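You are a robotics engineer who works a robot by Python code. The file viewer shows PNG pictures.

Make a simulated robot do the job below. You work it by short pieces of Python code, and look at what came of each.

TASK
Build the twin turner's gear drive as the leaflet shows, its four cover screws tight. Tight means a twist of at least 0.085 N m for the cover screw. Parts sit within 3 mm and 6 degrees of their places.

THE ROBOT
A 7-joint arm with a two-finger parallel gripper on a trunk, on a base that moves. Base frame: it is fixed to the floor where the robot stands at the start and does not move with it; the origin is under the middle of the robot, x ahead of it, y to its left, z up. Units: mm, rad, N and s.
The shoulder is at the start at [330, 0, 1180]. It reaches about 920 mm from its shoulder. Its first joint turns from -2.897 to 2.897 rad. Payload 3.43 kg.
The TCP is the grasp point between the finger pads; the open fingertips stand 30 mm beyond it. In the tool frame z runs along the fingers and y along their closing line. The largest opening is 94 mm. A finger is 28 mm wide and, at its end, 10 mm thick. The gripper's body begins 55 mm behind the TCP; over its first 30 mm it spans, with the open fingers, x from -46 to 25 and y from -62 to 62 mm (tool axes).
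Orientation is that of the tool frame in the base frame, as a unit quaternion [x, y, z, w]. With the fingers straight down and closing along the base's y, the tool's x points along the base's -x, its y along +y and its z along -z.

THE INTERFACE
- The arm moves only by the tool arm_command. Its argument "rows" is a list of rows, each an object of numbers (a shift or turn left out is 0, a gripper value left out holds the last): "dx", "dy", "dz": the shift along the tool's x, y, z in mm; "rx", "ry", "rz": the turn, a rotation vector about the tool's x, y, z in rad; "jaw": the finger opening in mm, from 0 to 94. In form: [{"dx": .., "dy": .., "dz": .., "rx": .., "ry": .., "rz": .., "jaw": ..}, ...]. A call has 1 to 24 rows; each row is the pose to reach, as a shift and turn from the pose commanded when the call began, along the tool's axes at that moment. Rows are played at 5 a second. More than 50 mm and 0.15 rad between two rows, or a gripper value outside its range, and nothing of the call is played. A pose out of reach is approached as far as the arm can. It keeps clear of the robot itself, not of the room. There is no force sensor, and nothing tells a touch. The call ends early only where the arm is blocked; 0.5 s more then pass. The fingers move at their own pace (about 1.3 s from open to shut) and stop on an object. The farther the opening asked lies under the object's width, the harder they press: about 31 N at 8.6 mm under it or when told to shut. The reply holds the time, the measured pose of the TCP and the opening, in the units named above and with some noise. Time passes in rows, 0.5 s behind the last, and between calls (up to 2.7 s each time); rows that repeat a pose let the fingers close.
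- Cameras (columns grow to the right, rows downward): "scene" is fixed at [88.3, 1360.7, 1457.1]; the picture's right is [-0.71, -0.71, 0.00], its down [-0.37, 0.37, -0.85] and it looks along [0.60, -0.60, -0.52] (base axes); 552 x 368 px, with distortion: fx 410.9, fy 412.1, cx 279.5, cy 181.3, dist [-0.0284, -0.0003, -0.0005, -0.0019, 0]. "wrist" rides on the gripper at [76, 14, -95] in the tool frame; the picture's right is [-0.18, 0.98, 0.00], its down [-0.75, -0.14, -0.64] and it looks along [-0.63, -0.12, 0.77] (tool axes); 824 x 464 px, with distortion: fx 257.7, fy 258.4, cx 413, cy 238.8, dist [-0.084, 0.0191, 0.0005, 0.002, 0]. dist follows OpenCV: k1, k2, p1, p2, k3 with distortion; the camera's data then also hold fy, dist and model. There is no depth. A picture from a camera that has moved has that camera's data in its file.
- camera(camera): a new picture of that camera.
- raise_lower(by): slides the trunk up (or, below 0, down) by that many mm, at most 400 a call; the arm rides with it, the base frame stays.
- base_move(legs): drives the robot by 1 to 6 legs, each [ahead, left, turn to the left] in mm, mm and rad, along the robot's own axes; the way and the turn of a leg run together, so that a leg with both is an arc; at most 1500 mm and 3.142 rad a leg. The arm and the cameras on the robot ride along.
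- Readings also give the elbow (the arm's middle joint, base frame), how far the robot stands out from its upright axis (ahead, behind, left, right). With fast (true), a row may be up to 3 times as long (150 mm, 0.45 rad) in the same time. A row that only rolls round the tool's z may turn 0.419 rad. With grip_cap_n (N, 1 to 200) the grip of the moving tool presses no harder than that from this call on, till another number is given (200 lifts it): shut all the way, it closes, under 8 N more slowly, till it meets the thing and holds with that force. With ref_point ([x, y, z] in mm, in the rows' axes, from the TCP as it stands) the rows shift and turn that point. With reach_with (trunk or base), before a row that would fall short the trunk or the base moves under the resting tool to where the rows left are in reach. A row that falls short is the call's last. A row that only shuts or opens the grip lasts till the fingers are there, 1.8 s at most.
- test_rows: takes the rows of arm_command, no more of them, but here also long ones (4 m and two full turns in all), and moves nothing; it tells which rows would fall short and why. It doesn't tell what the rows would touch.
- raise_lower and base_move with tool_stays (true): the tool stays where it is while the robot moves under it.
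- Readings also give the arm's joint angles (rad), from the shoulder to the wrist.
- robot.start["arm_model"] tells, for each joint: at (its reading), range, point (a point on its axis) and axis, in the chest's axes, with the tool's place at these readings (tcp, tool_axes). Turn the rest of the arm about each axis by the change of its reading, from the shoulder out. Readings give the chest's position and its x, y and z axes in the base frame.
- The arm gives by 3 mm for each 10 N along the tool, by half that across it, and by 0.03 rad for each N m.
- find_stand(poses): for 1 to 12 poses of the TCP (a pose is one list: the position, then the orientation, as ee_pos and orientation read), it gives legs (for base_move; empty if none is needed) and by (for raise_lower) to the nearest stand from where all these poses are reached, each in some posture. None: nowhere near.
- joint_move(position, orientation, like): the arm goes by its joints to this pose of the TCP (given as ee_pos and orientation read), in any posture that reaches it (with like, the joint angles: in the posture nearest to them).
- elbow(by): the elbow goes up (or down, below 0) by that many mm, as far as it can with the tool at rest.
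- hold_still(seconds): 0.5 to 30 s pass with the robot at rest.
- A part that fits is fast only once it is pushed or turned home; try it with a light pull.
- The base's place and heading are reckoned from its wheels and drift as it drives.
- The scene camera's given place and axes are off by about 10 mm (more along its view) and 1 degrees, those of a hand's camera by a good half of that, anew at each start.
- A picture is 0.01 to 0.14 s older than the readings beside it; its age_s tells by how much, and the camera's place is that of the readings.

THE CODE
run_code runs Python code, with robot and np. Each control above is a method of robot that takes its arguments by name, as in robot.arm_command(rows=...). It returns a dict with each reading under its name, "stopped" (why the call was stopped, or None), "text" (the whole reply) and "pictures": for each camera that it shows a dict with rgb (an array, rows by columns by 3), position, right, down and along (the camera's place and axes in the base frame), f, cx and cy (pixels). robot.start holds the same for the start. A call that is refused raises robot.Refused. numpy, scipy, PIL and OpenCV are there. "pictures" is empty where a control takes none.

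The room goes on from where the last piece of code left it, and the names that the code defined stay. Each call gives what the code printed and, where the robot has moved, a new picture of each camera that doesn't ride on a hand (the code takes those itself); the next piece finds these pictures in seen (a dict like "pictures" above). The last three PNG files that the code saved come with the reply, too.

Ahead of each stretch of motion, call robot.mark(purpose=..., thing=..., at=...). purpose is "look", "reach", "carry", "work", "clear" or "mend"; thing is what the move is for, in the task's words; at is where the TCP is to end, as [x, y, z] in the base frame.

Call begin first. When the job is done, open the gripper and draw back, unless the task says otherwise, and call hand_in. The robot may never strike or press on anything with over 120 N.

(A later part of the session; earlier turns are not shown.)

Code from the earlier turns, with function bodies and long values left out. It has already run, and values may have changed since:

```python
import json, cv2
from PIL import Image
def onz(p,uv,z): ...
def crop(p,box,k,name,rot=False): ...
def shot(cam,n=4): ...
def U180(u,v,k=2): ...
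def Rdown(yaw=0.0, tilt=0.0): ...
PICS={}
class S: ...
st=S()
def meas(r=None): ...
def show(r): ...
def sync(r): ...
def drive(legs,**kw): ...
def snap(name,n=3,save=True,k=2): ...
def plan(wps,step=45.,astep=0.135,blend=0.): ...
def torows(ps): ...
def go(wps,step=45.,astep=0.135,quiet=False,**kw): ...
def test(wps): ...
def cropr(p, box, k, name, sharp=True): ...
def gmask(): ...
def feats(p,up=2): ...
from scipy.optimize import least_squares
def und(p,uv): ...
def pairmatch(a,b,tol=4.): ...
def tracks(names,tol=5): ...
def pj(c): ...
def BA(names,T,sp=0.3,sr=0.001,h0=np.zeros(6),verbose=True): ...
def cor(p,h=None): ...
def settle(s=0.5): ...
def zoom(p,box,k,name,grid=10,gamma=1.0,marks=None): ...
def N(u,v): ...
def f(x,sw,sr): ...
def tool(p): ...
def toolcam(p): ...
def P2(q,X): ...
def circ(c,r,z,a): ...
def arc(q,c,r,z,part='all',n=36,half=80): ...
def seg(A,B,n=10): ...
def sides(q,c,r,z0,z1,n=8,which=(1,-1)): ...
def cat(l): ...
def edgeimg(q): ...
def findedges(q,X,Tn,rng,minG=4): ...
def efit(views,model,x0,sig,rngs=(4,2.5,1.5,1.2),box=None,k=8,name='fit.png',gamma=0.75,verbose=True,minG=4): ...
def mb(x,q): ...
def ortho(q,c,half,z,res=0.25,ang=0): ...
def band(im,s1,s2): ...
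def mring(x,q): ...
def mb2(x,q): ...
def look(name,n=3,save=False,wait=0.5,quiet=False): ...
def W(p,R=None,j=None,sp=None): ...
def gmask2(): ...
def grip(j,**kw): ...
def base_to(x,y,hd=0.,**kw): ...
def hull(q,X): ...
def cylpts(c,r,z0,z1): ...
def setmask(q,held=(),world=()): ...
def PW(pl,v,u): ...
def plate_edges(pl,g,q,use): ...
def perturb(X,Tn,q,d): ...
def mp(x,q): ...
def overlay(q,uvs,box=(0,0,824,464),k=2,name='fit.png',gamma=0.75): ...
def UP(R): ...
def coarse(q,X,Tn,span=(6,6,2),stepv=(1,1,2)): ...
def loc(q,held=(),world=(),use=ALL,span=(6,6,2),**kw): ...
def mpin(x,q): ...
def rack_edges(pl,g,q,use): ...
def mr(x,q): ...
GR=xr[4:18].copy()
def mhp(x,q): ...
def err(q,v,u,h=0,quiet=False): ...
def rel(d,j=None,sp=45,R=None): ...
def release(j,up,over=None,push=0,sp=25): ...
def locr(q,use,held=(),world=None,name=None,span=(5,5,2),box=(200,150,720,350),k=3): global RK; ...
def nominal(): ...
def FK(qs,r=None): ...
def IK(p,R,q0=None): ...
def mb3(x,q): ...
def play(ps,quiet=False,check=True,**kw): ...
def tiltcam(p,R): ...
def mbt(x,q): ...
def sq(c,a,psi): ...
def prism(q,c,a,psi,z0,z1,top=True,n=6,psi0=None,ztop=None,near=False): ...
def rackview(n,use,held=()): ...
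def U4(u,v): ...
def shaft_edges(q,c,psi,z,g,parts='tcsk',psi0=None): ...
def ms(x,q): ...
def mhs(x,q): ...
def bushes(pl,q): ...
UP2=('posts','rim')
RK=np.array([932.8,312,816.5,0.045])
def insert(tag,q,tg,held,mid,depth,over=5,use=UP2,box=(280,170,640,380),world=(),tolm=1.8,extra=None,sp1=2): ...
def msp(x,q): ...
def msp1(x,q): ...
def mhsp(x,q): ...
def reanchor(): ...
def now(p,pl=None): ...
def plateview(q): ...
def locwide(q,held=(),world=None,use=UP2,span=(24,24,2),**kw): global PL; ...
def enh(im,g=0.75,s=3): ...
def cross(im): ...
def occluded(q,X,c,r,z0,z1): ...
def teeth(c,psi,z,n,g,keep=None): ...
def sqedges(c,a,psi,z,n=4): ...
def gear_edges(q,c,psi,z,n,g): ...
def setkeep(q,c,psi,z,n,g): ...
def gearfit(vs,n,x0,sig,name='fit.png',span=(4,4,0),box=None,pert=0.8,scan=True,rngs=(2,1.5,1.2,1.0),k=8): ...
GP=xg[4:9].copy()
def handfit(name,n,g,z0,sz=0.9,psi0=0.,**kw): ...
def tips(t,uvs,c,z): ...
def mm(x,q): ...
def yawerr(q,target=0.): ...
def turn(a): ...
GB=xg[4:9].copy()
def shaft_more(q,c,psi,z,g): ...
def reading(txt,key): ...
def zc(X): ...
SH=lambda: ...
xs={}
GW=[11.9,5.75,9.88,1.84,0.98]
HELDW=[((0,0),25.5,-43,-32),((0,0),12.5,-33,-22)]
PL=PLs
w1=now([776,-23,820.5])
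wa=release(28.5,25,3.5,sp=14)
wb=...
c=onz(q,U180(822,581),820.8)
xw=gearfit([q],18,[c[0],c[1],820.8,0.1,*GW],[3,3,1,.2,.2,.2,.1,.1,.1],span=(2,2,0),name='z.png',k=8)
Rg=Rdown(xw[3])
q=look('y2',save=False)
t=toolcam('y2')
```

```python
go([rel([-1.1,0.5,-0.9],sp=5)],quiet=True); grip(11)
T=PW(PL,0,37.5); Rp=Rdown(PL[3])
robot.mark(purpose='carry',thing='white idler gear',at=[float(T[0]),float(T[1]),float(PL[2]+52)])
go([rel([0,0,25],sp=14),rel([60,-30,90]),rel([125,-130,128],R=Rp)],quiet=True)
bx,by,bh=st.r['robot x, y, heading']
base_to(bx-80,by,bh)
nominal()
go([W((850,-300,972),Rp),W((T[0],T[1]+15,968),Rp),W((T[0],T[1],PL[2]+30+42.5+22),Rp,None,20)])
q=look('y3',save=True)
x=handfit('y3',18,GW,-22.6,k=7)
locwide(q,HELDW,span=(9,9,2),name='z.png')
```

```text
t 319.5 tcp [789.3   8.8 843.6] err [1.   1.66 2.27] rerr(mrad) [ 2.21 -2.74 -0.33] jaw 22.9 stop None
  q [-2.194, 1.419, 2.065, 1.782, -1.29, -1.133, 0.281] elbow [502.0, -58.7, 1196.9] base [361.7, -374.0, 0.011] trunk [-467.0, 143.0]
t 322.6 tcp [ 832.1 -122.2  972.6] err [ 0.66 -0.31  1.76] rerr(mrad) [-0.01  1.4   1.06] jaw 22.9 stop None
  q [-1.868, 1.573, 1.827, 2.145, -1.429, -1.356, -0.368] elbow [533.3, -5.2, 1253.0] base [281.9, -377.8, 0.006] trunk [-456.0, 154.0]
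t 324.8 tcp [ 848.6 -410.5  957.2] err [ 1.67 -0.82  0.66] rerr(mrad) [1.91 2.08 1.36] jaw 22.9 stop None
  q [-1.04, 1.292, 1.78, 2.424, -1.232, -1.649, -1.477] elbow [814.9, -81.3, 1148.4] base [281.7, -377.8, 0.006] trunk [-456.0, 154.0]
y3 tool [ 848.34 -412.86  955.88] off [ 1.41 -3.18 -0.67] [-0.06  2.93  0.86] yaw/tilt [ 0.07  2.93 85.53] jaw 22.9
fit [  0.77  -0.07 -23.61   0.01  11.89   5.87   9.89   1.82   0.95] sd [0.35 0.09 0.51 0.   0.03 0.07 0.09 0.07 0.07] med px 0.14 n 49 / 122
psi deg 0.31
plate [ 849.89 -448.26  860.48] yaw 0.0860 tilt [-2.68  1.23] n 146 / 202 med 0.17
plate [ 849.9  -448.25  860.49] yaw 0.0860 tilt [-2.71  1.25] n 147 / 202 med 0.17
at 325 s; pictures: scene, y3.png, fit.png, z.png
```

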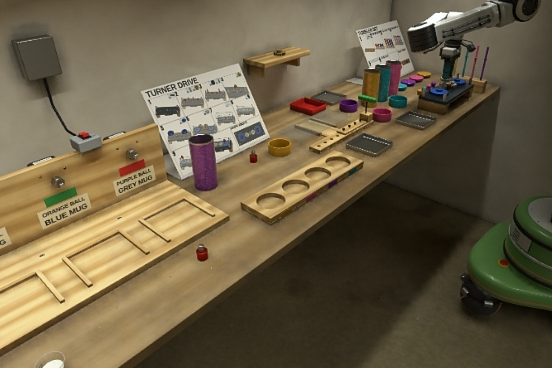

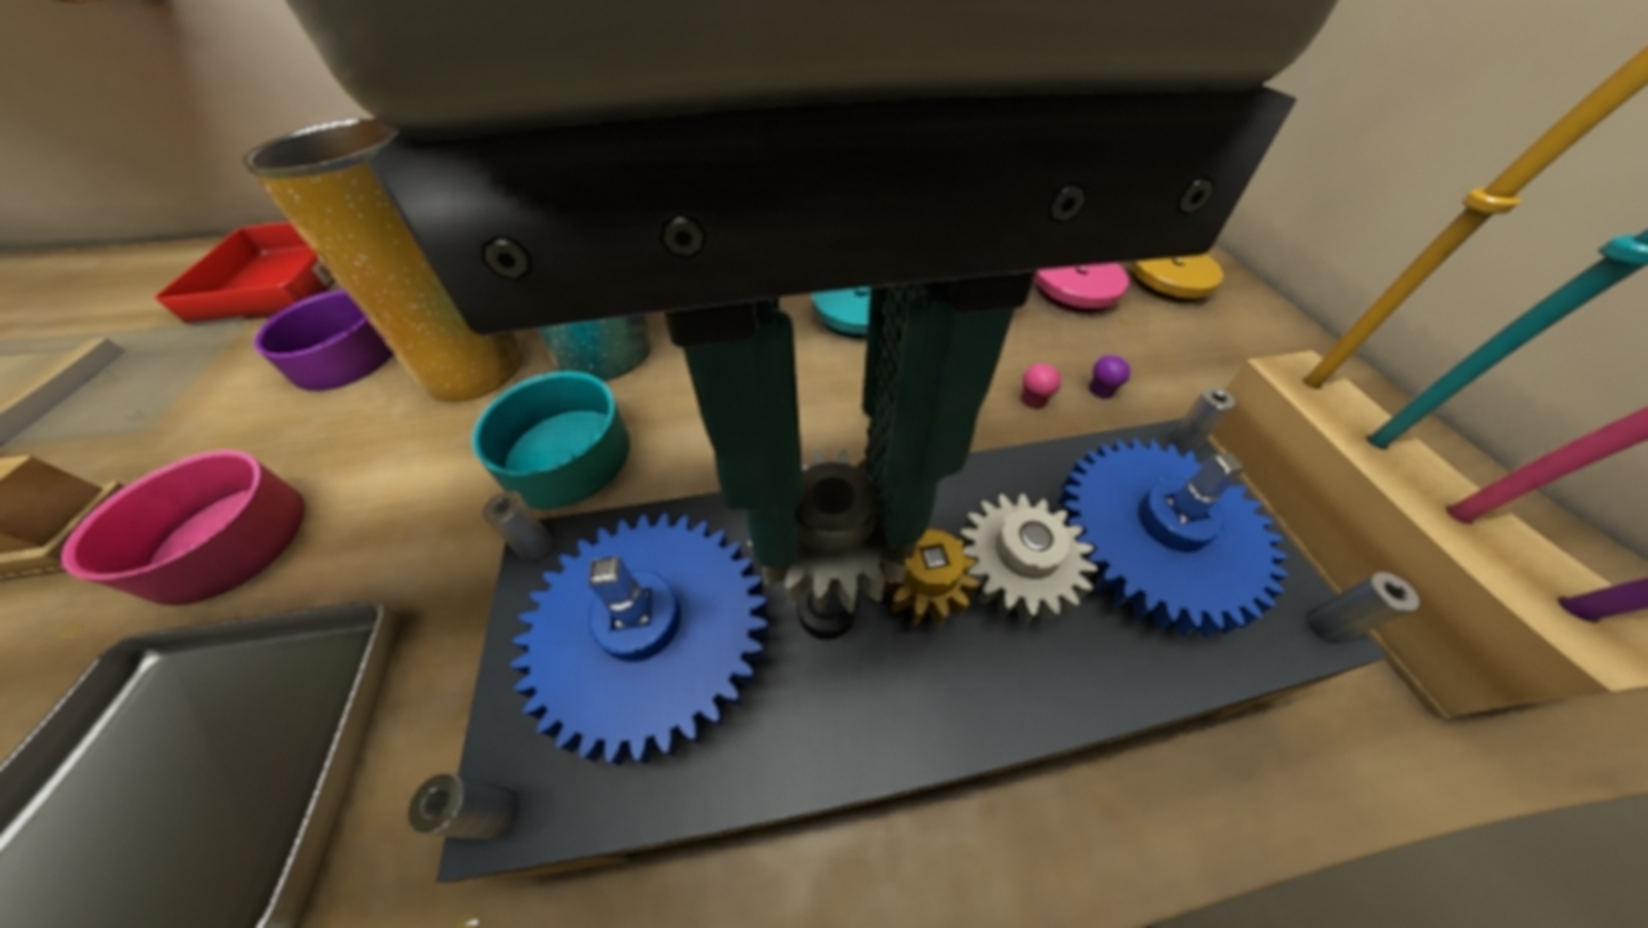

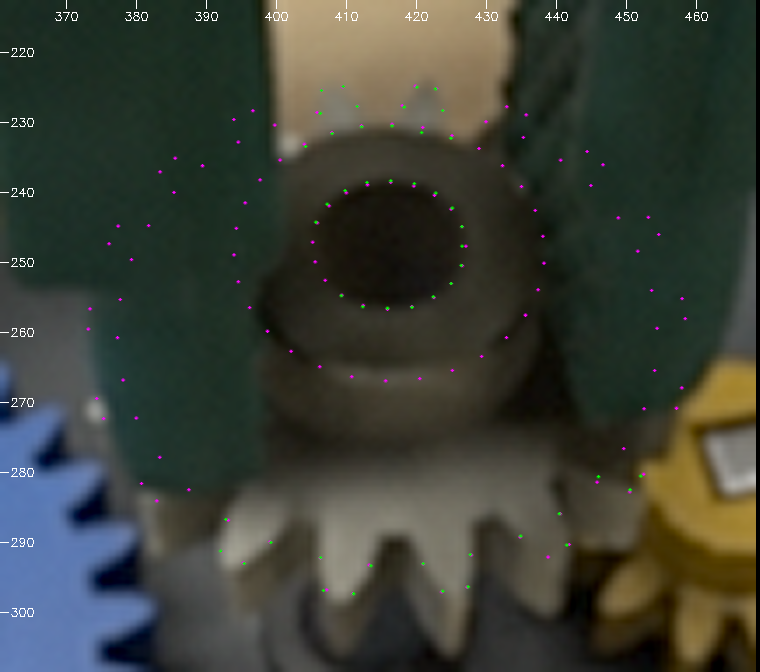

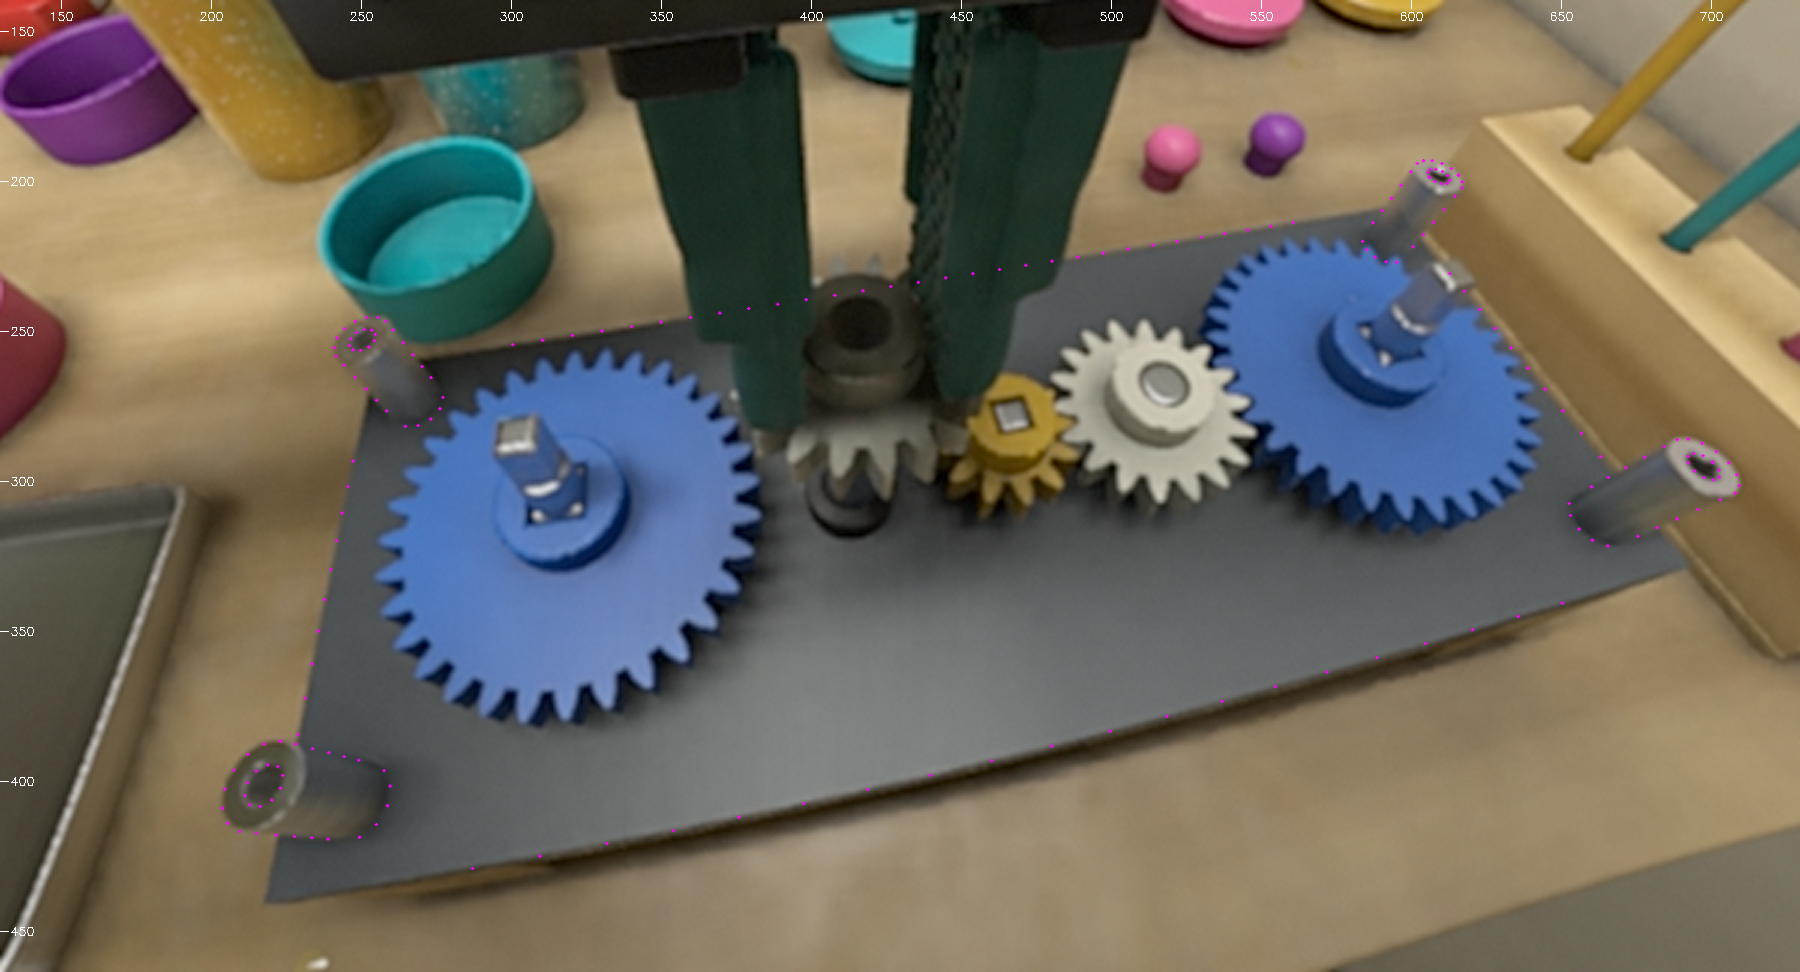

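```python
pv=plateview(q); pv['mask']=setmask(cor('y3'),HELDW)['mask']
for nm,n,u,g in (('P',12,0,GP),('L',32,100,GB),('W',18,-37.5,GW)):
    xs[nm]=gearfit([pv],n,[0,u,30,0,*g],[1.5,1.5,.5,.05,.05,.05,.05,.1,.1],span=(1.2,1.2,0),scan=False,name=None,k=5)
hold=np.array([0.2,-0.1,-42.7]); hpsi=np.radians(0.28)
tg=(-0.1,37.5,30)
e=err(q,*tg); ye=yawerr(q)
go([rel(-e+[0,0,4.5],sp=9,R=turn(-ye))],quiet=True)
q=look('y4',quiet=True); loc(q,HELDW,SH(),use=UP2,span=(3,3,2)); e=err(q,*tg); ye=yawerr(q)
go([rel(-e+[0,0,2.2],sp=3),rel(-e+[0,0,-7],sp=2.5)],quiet=True)
q=look('y5',quiet=True); loc(q,HELDW,SH(),use=UP2,span=(3,3,2),name='fit.png',box=(230,170,590,380),k=4); e=err(q,*tg); ye=yawerr(q)
```

```text
fit [-0.39  0.59 30.28 -0.01 10.14  4.2   9.86  1.83  1.04] sd [0.22 0.19 0.47 0.01 0.05 0.05 0.05 0.07 0.07] med px 0.23 n 47 / 84
psi deg -0.45
fit [ -0.41 100.89  30.5   -0.    13.73   6.21   9.8    1.88   0.95] sd [0.17 0.12 0.38 0.   0.04 0.05 0.05 0.05 0.05] med px 0.13 n 142 / 174
psi deg -0.14
fit [ -0.04 -36.92  30.61  -0.    11.9    5.8    9.9    1.94   1.06] sd [0.2  0.23 0.42 0.   0.04 0.05 0.05 0.05 0.05] med px 0.13 n 114 / 122
psi deg -0.07
part-target [ 2.04 -1.63 22.76]
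yaw error deg 0.25
plate [ 849.78 -446.94  862.48] yaw 0.0863 tilt [-2.97  2.41] n 146 / 202 med 0.17
part-target [-0.16 -0.04  4.26]
yaw error deg 0.28
plate [ 849.04 -446.85  861.36] yaw 0.0862 tilt [-3.66 -0.49] n 137 / 202 med 0.20
part-target [-0.04  0.17 -6.85]
yaw error deg 0.30
at 329 s; pictures: scene, fit.png
```

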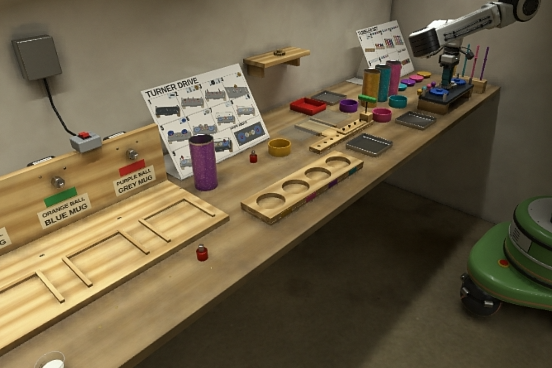

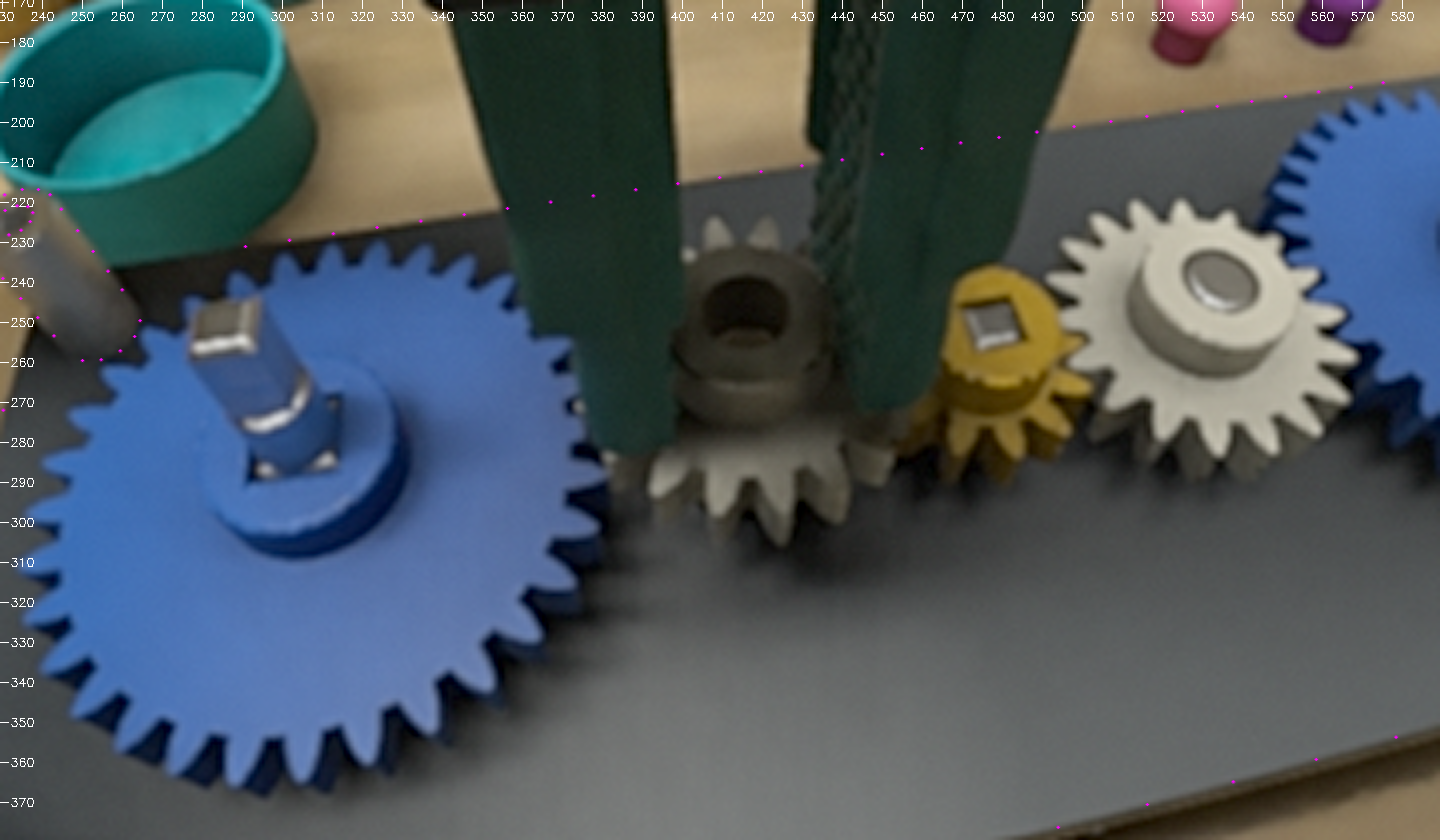

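```python
go([rel([0,0,-20-3.5-e[2]],sp=2.8)],quiet=True)
q=look('y6',quiet=True); loc(q,HELDW,SH(),use=UP2,span=(3,3,2),name='z.png',box=(230,170,590,380),k=4); e=err(q,*tg); ye=yawerr(q)
for nm in ('b2','r1'):
    Image.fromarray(PICS[nm]['rgb']).rotate(180).resize((1648,928),Image.BICUBIC).save(nm+'.png')
```

```text
plate [ 849.5  -446.51  861.99] yaw 0.0867 tilt [-4.41  0.12] n 140 / 202 med 0.20
part-target [ -0.01   0.15 -19.53]
yaw error deg 0.29
at 331 s; pictures: scene, z.png, b2.png, r1.png
```

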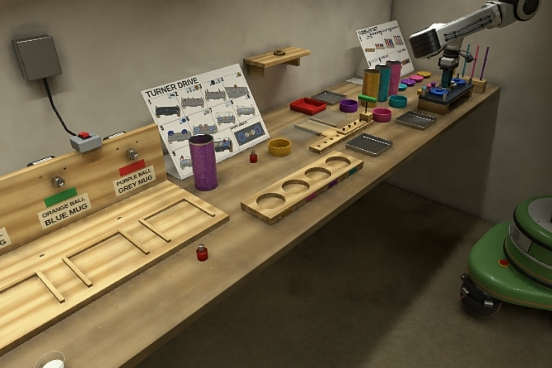

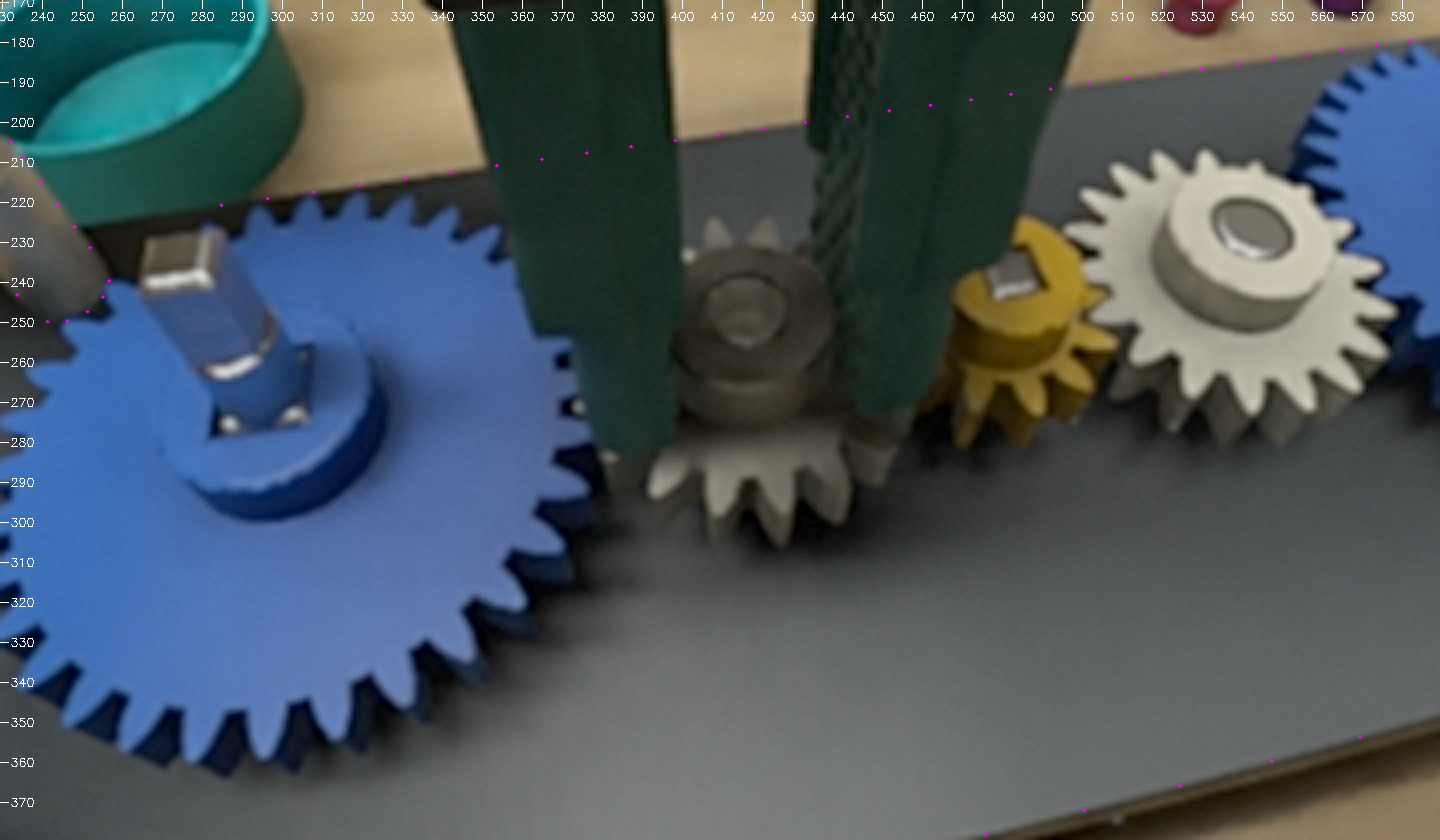

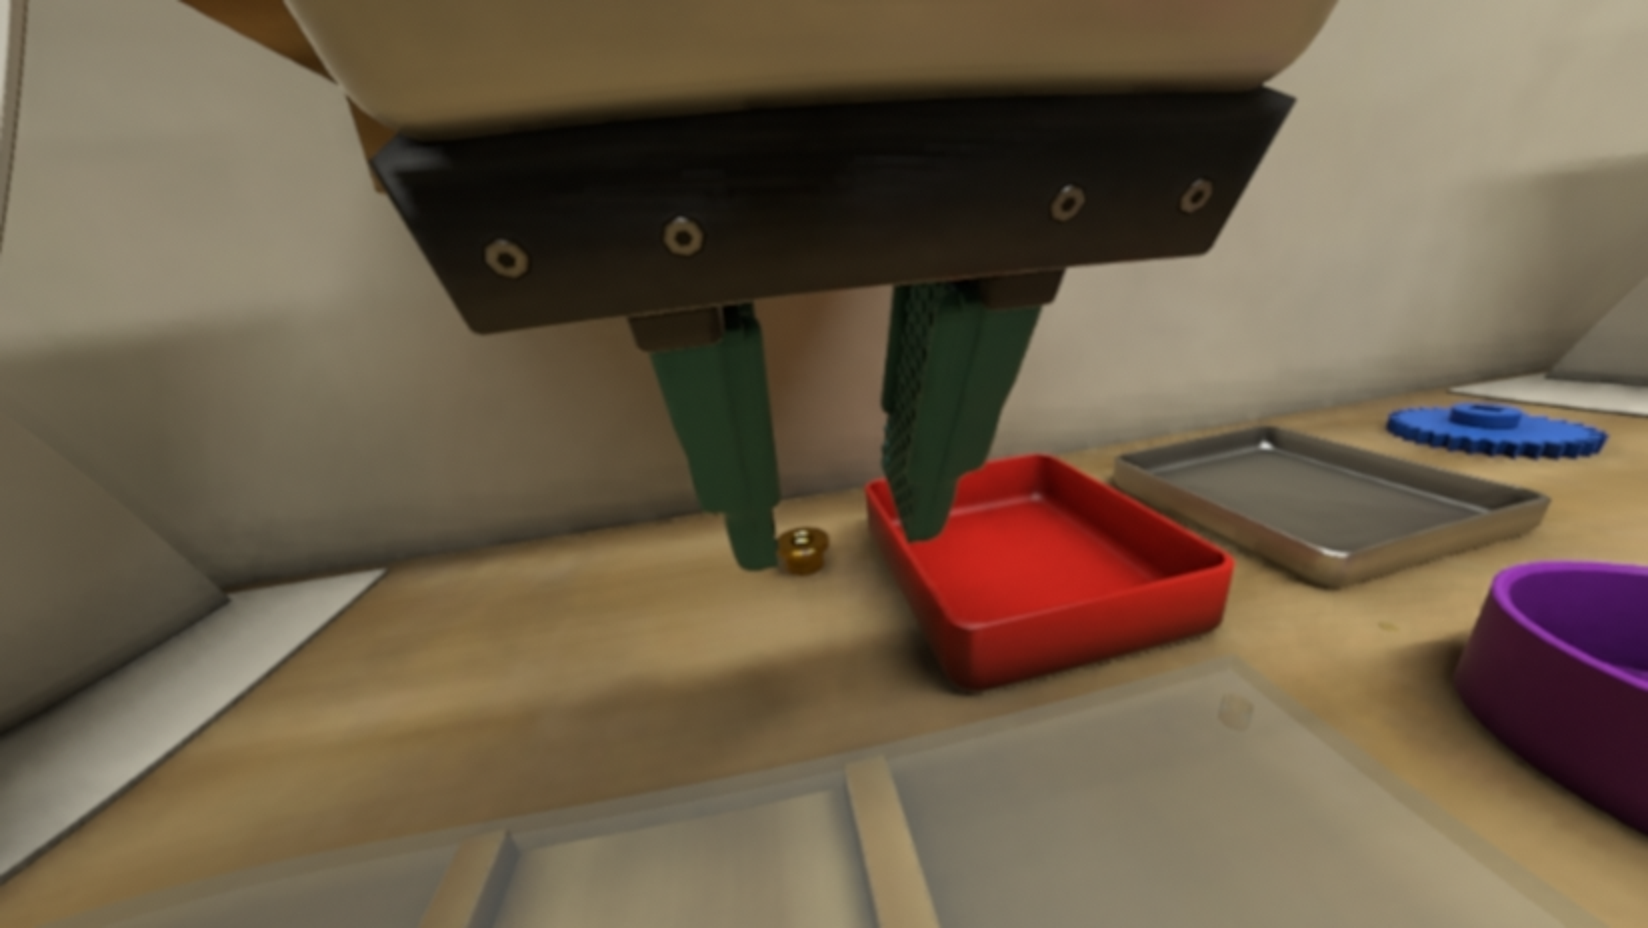

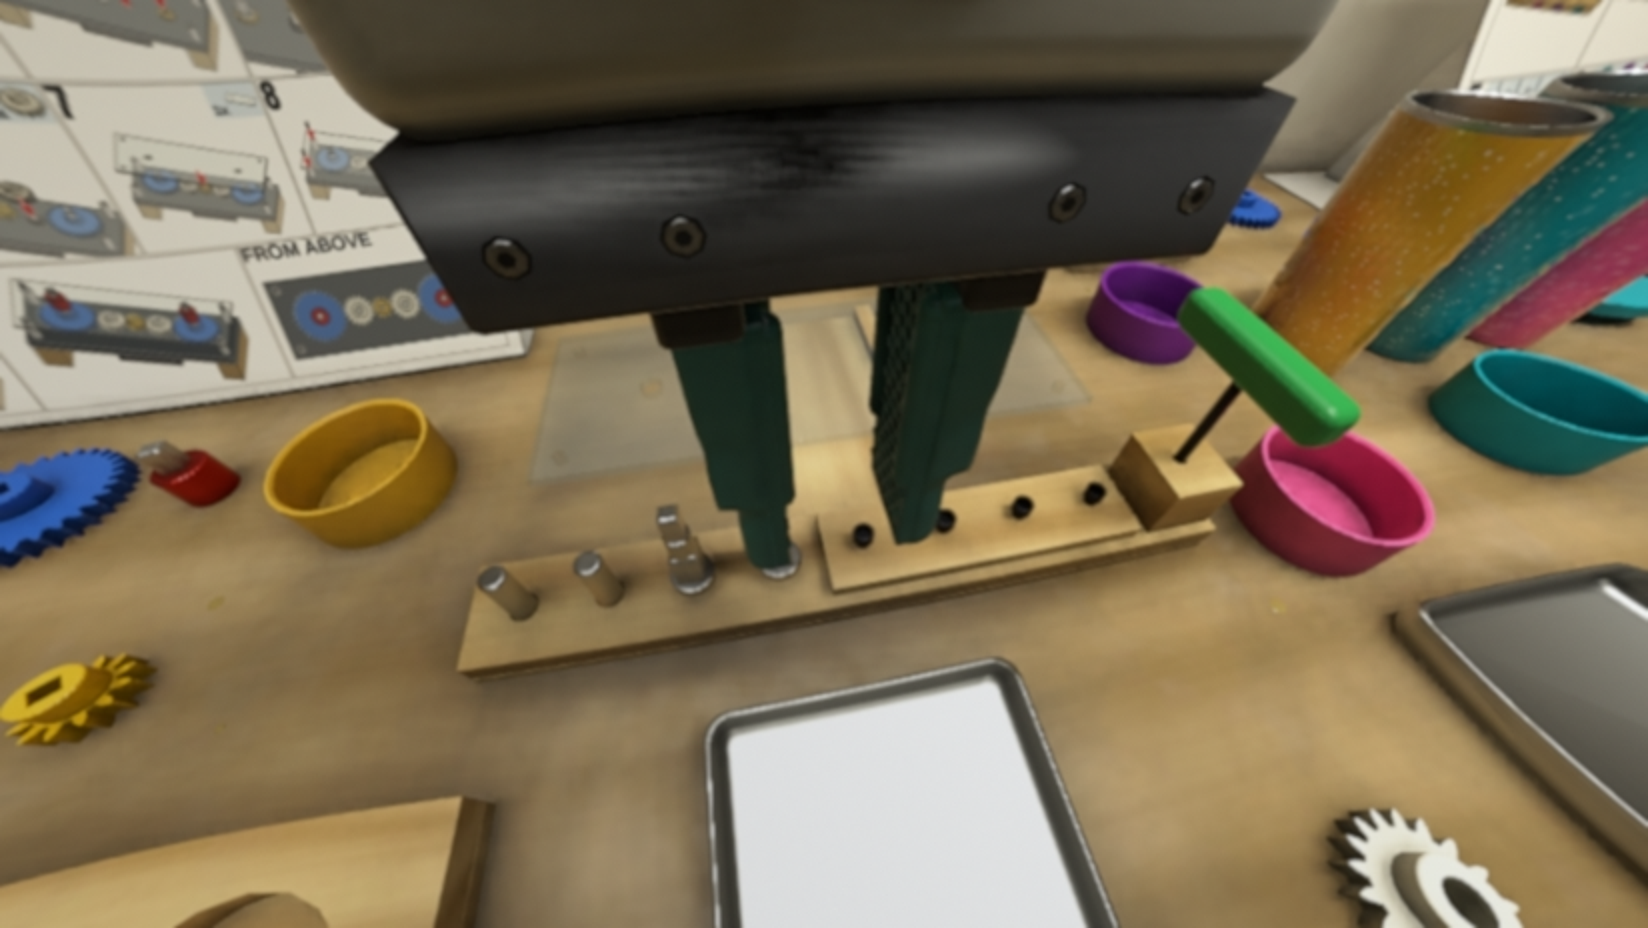

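```python
for nm,p in PICS.items():
    c=cor(p); uv=P2(c,np.array([[1068,159,826.]]))[0]; d=(np.array([1068,159,826.])-c['position'])
    if d@c['along']>0 and 0<uv[0]<824 and 0<uv[1]<464 and np.linalg.norm(d)<520: print(nm,p['stand'],c['position'].round(),N(*uv).round(),round(np.linalg.norm(d)))
for nm in ('b1','c2','s1'):
    Image.fromarray(PICS[nm]['rgb']).rotate(180).resize((1648,928),Image.BICUBIC).save(nm+'.png')
```

```text
c2 2 [ 794.  174. 1119.] [387. 210.] 402
r1 2 [ 826.  189. 1035.] [405. 182.] 321
r2 2 [854. 319. 990.] [526. 155.] 314
r3 2 [861. 324. 948.] [549. 121.] 291
r4 2 [ 800.  163. 1049.] [384. 179.] 349
r5 2 [857. 285. 983.] [500. 154.] 292
r6 2 [859. 284. 950.] [509. 126.] 273
b1 3 [ 932.   62. 1053.] [300. 378.] 282
b6 3 [ 911.   74. 1036.] [315. 415.] 275
b7 3 [ 840.  -93. 1043.] [182. 375.] 403
s1 4 [ 855.  246. 1004.] [463. 173.] 291
s2 4 [859. 249. 955.] [473. 133.] 262
s3 4 [ 798.  147. 1064.] [373. 187.] 360
s8 4 [ 861.  206. 1007.] [427. 181.] 278
s9 4 [861. 207. 955.] [431. 138.] 248
n1 8 [ 838.  496. 1028.] [478. 118.] 455
n2 8 [866. 596. 976.] [488.  66.] 504
n3 8 [874. 604. 933.] [460.  36.] 497
n4 8 [ 815.  329. 1075.] [452. 176.] 394
u1 9 [ 929.  567. 1055.] [720. 228.] 488
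u4 9 [ 848.  328. 1091.] [471. 202.] 384
y1 10 [706.  15. 991.] [287. 110.] 424
y2 10 [712.  21. 934.] [254.  70.] 397
at 331 s; pictures: b1.png, c2.png, s1.png
```

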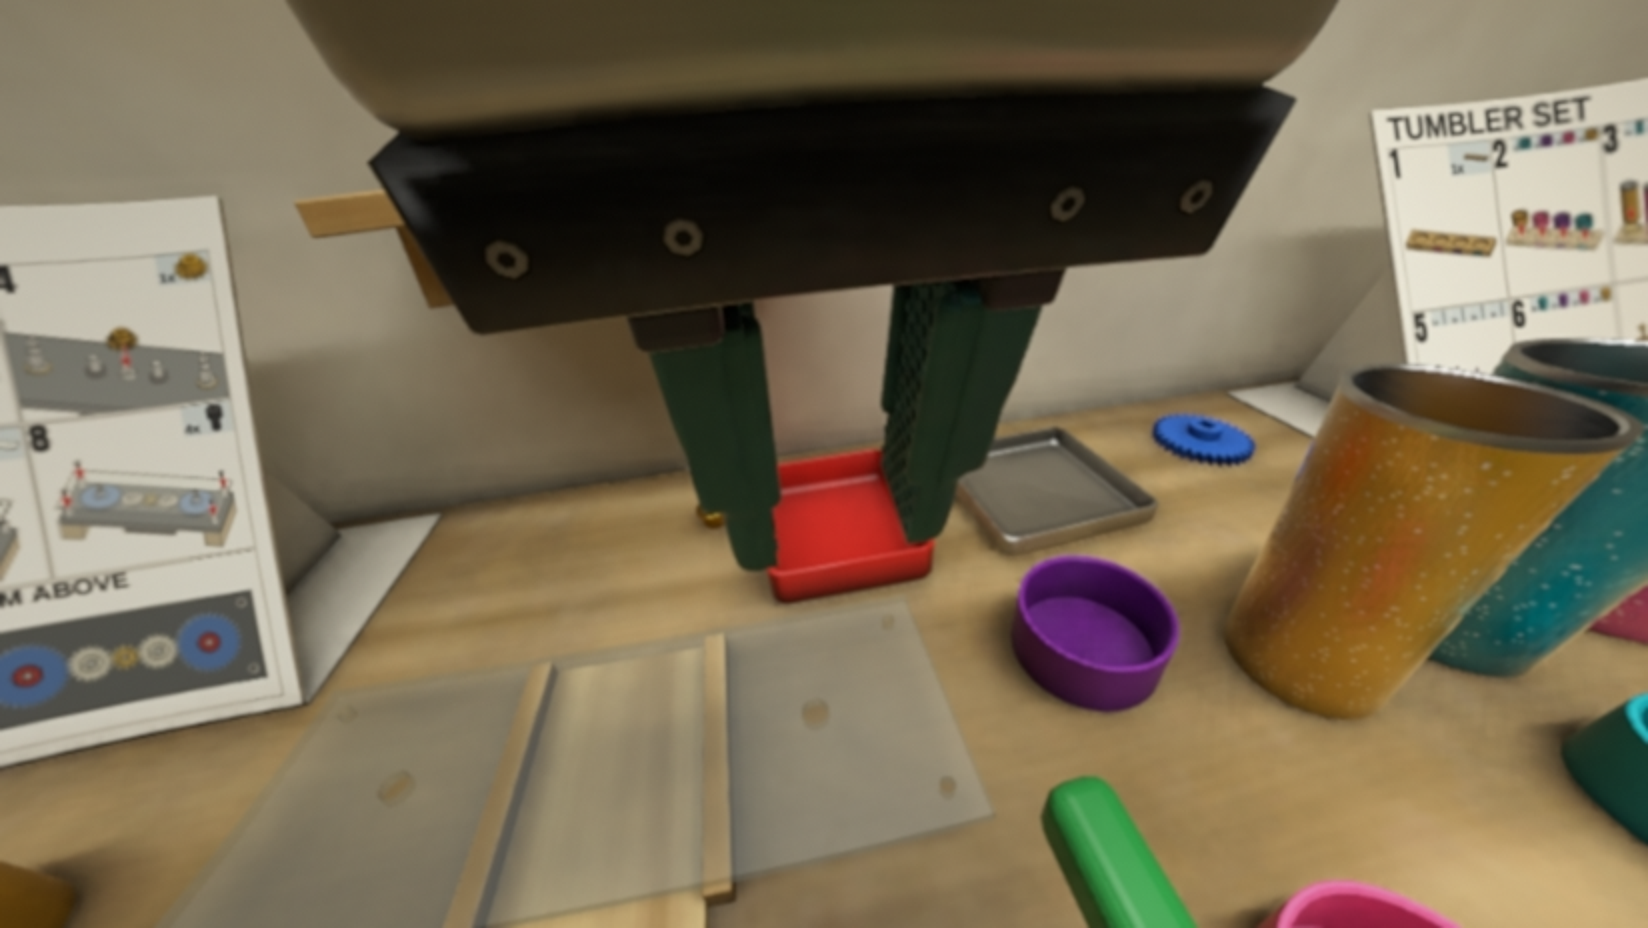

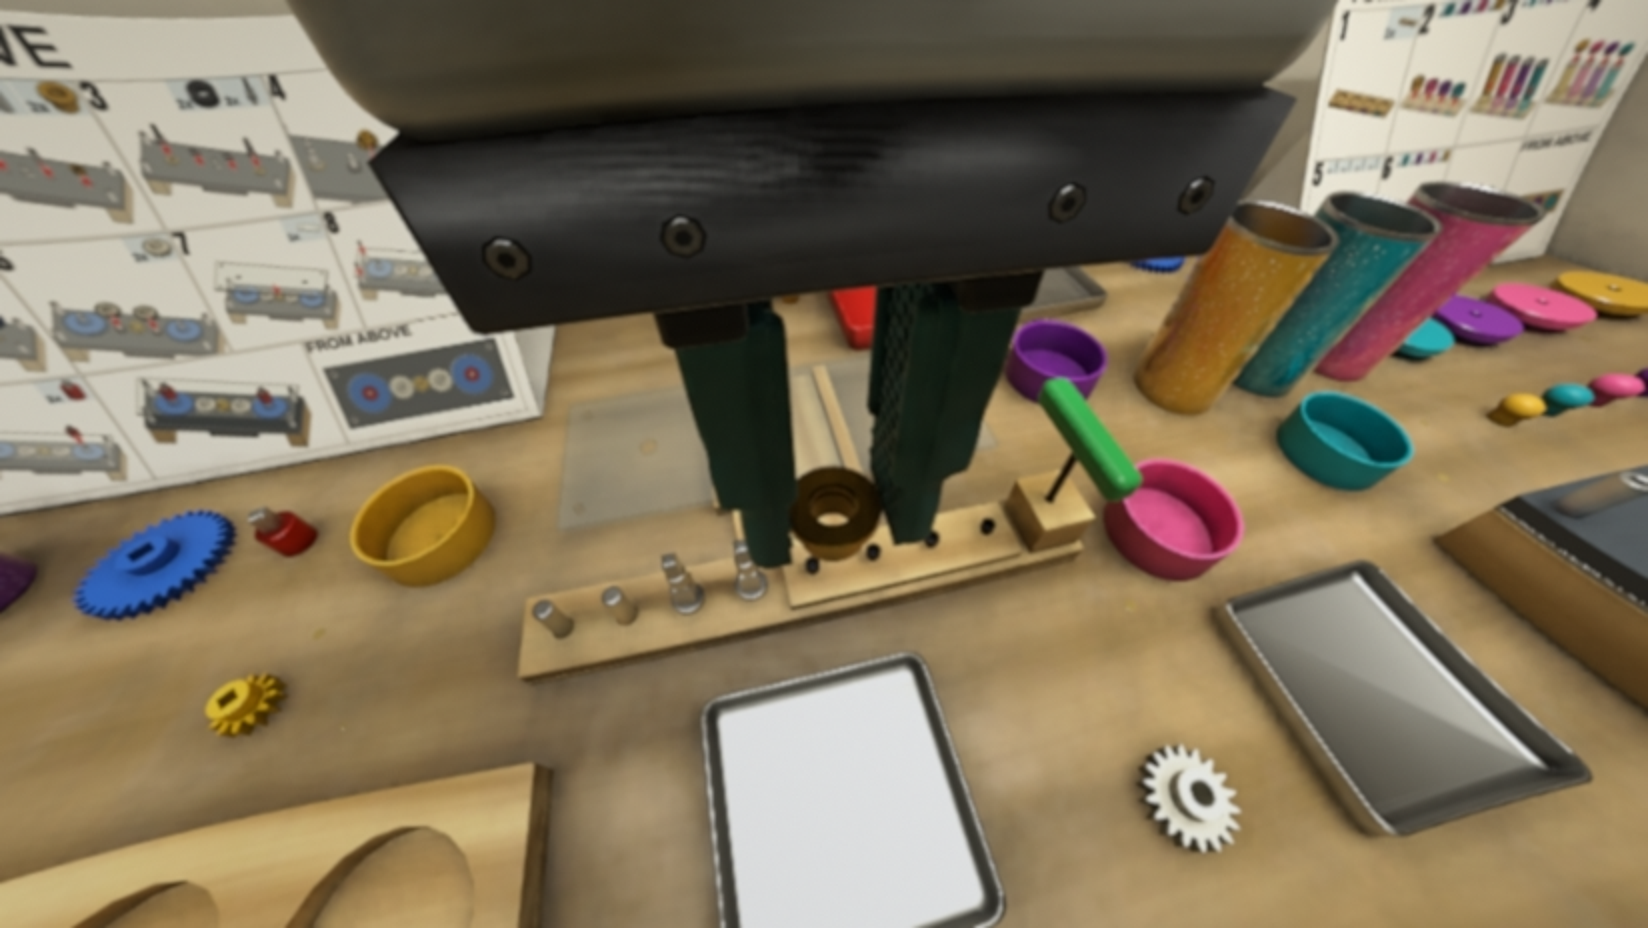

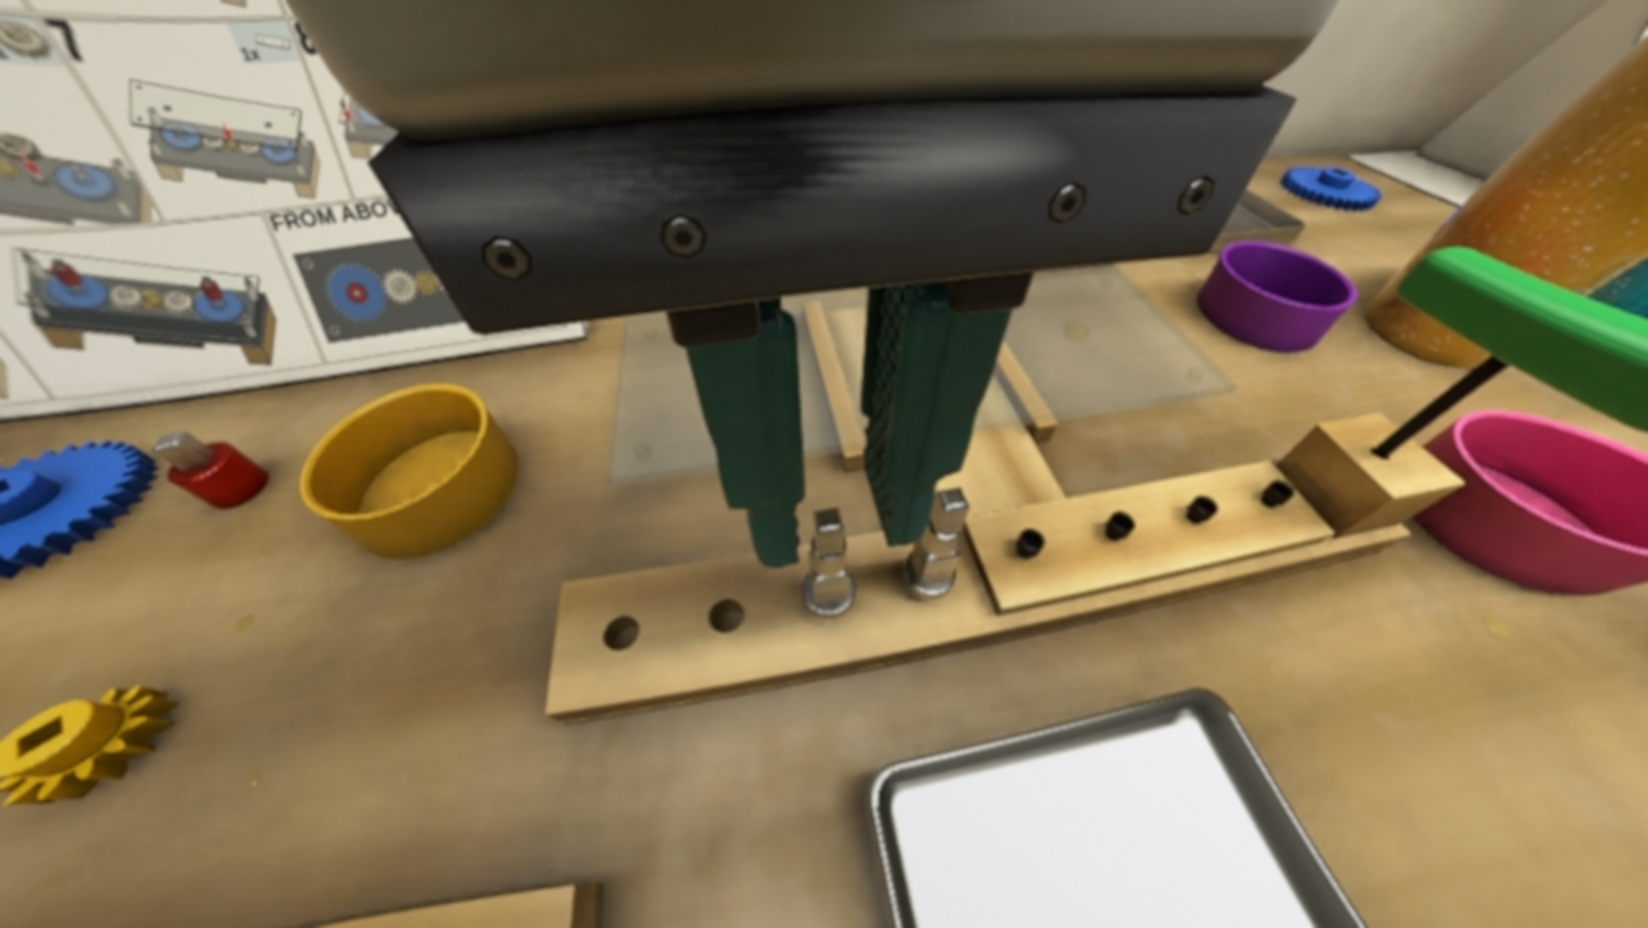

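```python
c=cor('b1')
obs=[((47,150),(345,713)),((47,-150),(888,622)),((-47,-150),(947,787)),((0,100),(395,787)),((0,-100),(815,713))]
def f(x): return np.concatenate([P2(c,np.array([[*PW(x,*vu),x[2]]]))[0]-np.array(U180(*uv)) for vu,uv in obs])
o=least_squares(f,[1068,159,826,0.04]); print(o.x,o.fun.round(2)); CV=o.x
ims=[]
im=ortho(c,CV[:2],(110,190),CV[2],res=0.25,ang=CV[3]).astype(np.float32)
lab=cv2.cvtColor(im.astype(np.uint8),cv2.COLOR_RGB2LAB).astype(np.float32)
for k in range(3):
    m=lab[200:700,200:1300,k].mean(); lab[...,k]=(lab[...,k]-m)*(2.5 if k==0 else 4)+(140 if k==0 else 128)
Image.fromarray(cv2.cvtColor(np.clip(lab,0,255).astype(np.uint8),cv2.COLOR_LAB2RGB)).save('o.png')
for nm,p in PICS.items():
    c2=cor(p); X=np.array([1200,500,930.]); uv=P2(c2,X[None])[0]; d=X-c2['position']
    if d@c2['along']>0 and 0<uv[0]<824 and 0<uv[1]<464 and np.linalg.norm(d)<480: print(nm,p['stand'],c2['position'].round(),N(*uv).round(),round(np.linalg.norm(d)))
```

```text
[1075.35  159.89  816.5     0.04] [-0.    0.11  0.35  0.12 -0.12  0.02 -0.01  0.01 -0.16 -0.24]
v2 1 [ 870.  577. 1100.] [455. 227.] 379
v3 1 [1001.  565. 1067.] [510. 461.] 250
v4 1 [ 979.  563. 1043.] [486. 314.] 256
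v5 1 [ 902.  615. 1064.] [446. 175.] 347
v6 1 [ 846.  646. 1046.] [542.  87.] 400
c1 1 [ 783.  577. 1119.] [409.  99.] 464
r2 2 [854. 319. 990.] [192.  32.] 396
r5 2 [857. 285. 983.] [151.  25.] 408
s1 4 [ 855.  246. 1004.] [134.  51.] 435
s8 4 [ 861.  206. 1007.] [89. 58.] 455
n1 8 [ 838.  496. 1028.] [184.  84.] 375
n2 8 [866. 596. 976.] [202.  16.] 351
n4 8 [ 815.  329. 1075.] [166. 118.] 446
u1 9 [ 929.  567. 1055.] [443. 102.] 306
u2 9 [949. 669. 976.] [573.  21.] 306
u4 9 [ 848.  328. 1091.] [186. 136.] 423
at 331 s; pictures: o.png
```

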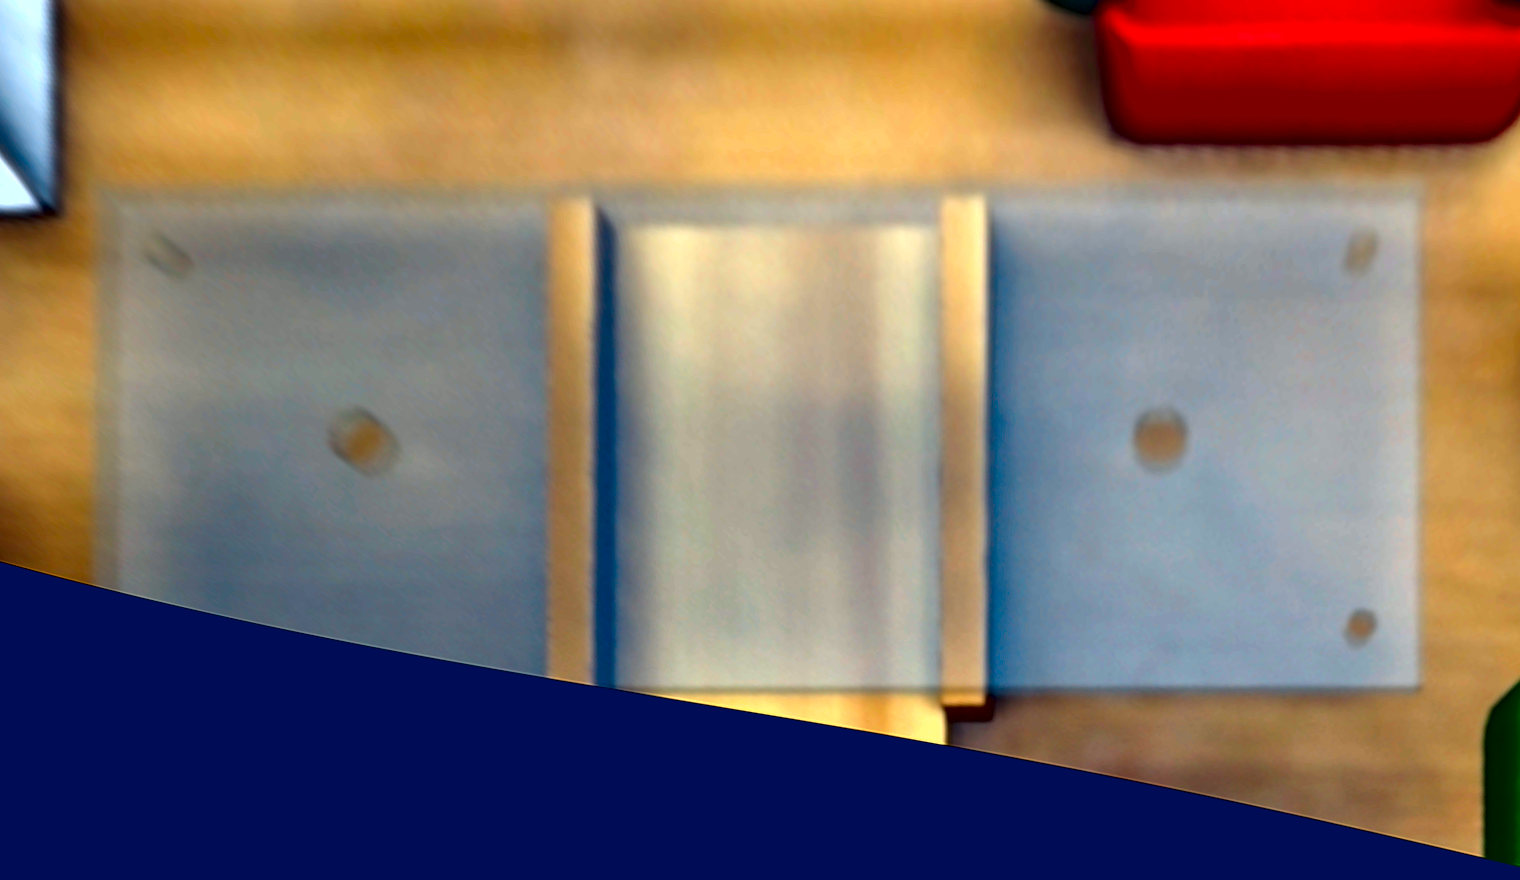

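```python
zoom('r3',(400,90,640,240),6,'a.png',gamma=0.9)
zoom('s2',(280,100,560,240),6,'b.png',gamma=0.9)
zoom('v4',(330,330,700,464),4,'c.png',gamma=0.9)
print(RK,GR)
```

```text
[933.09 311.22 817.34   0.05] [ -24.86   25.31   24.89   39.03  -19.95   20.49 -138.31    8.55   30.67
    5.71    6.44 -298.17 -334.58   32.84]
at 331 s; pictures: a.png, b.png, c.png
```

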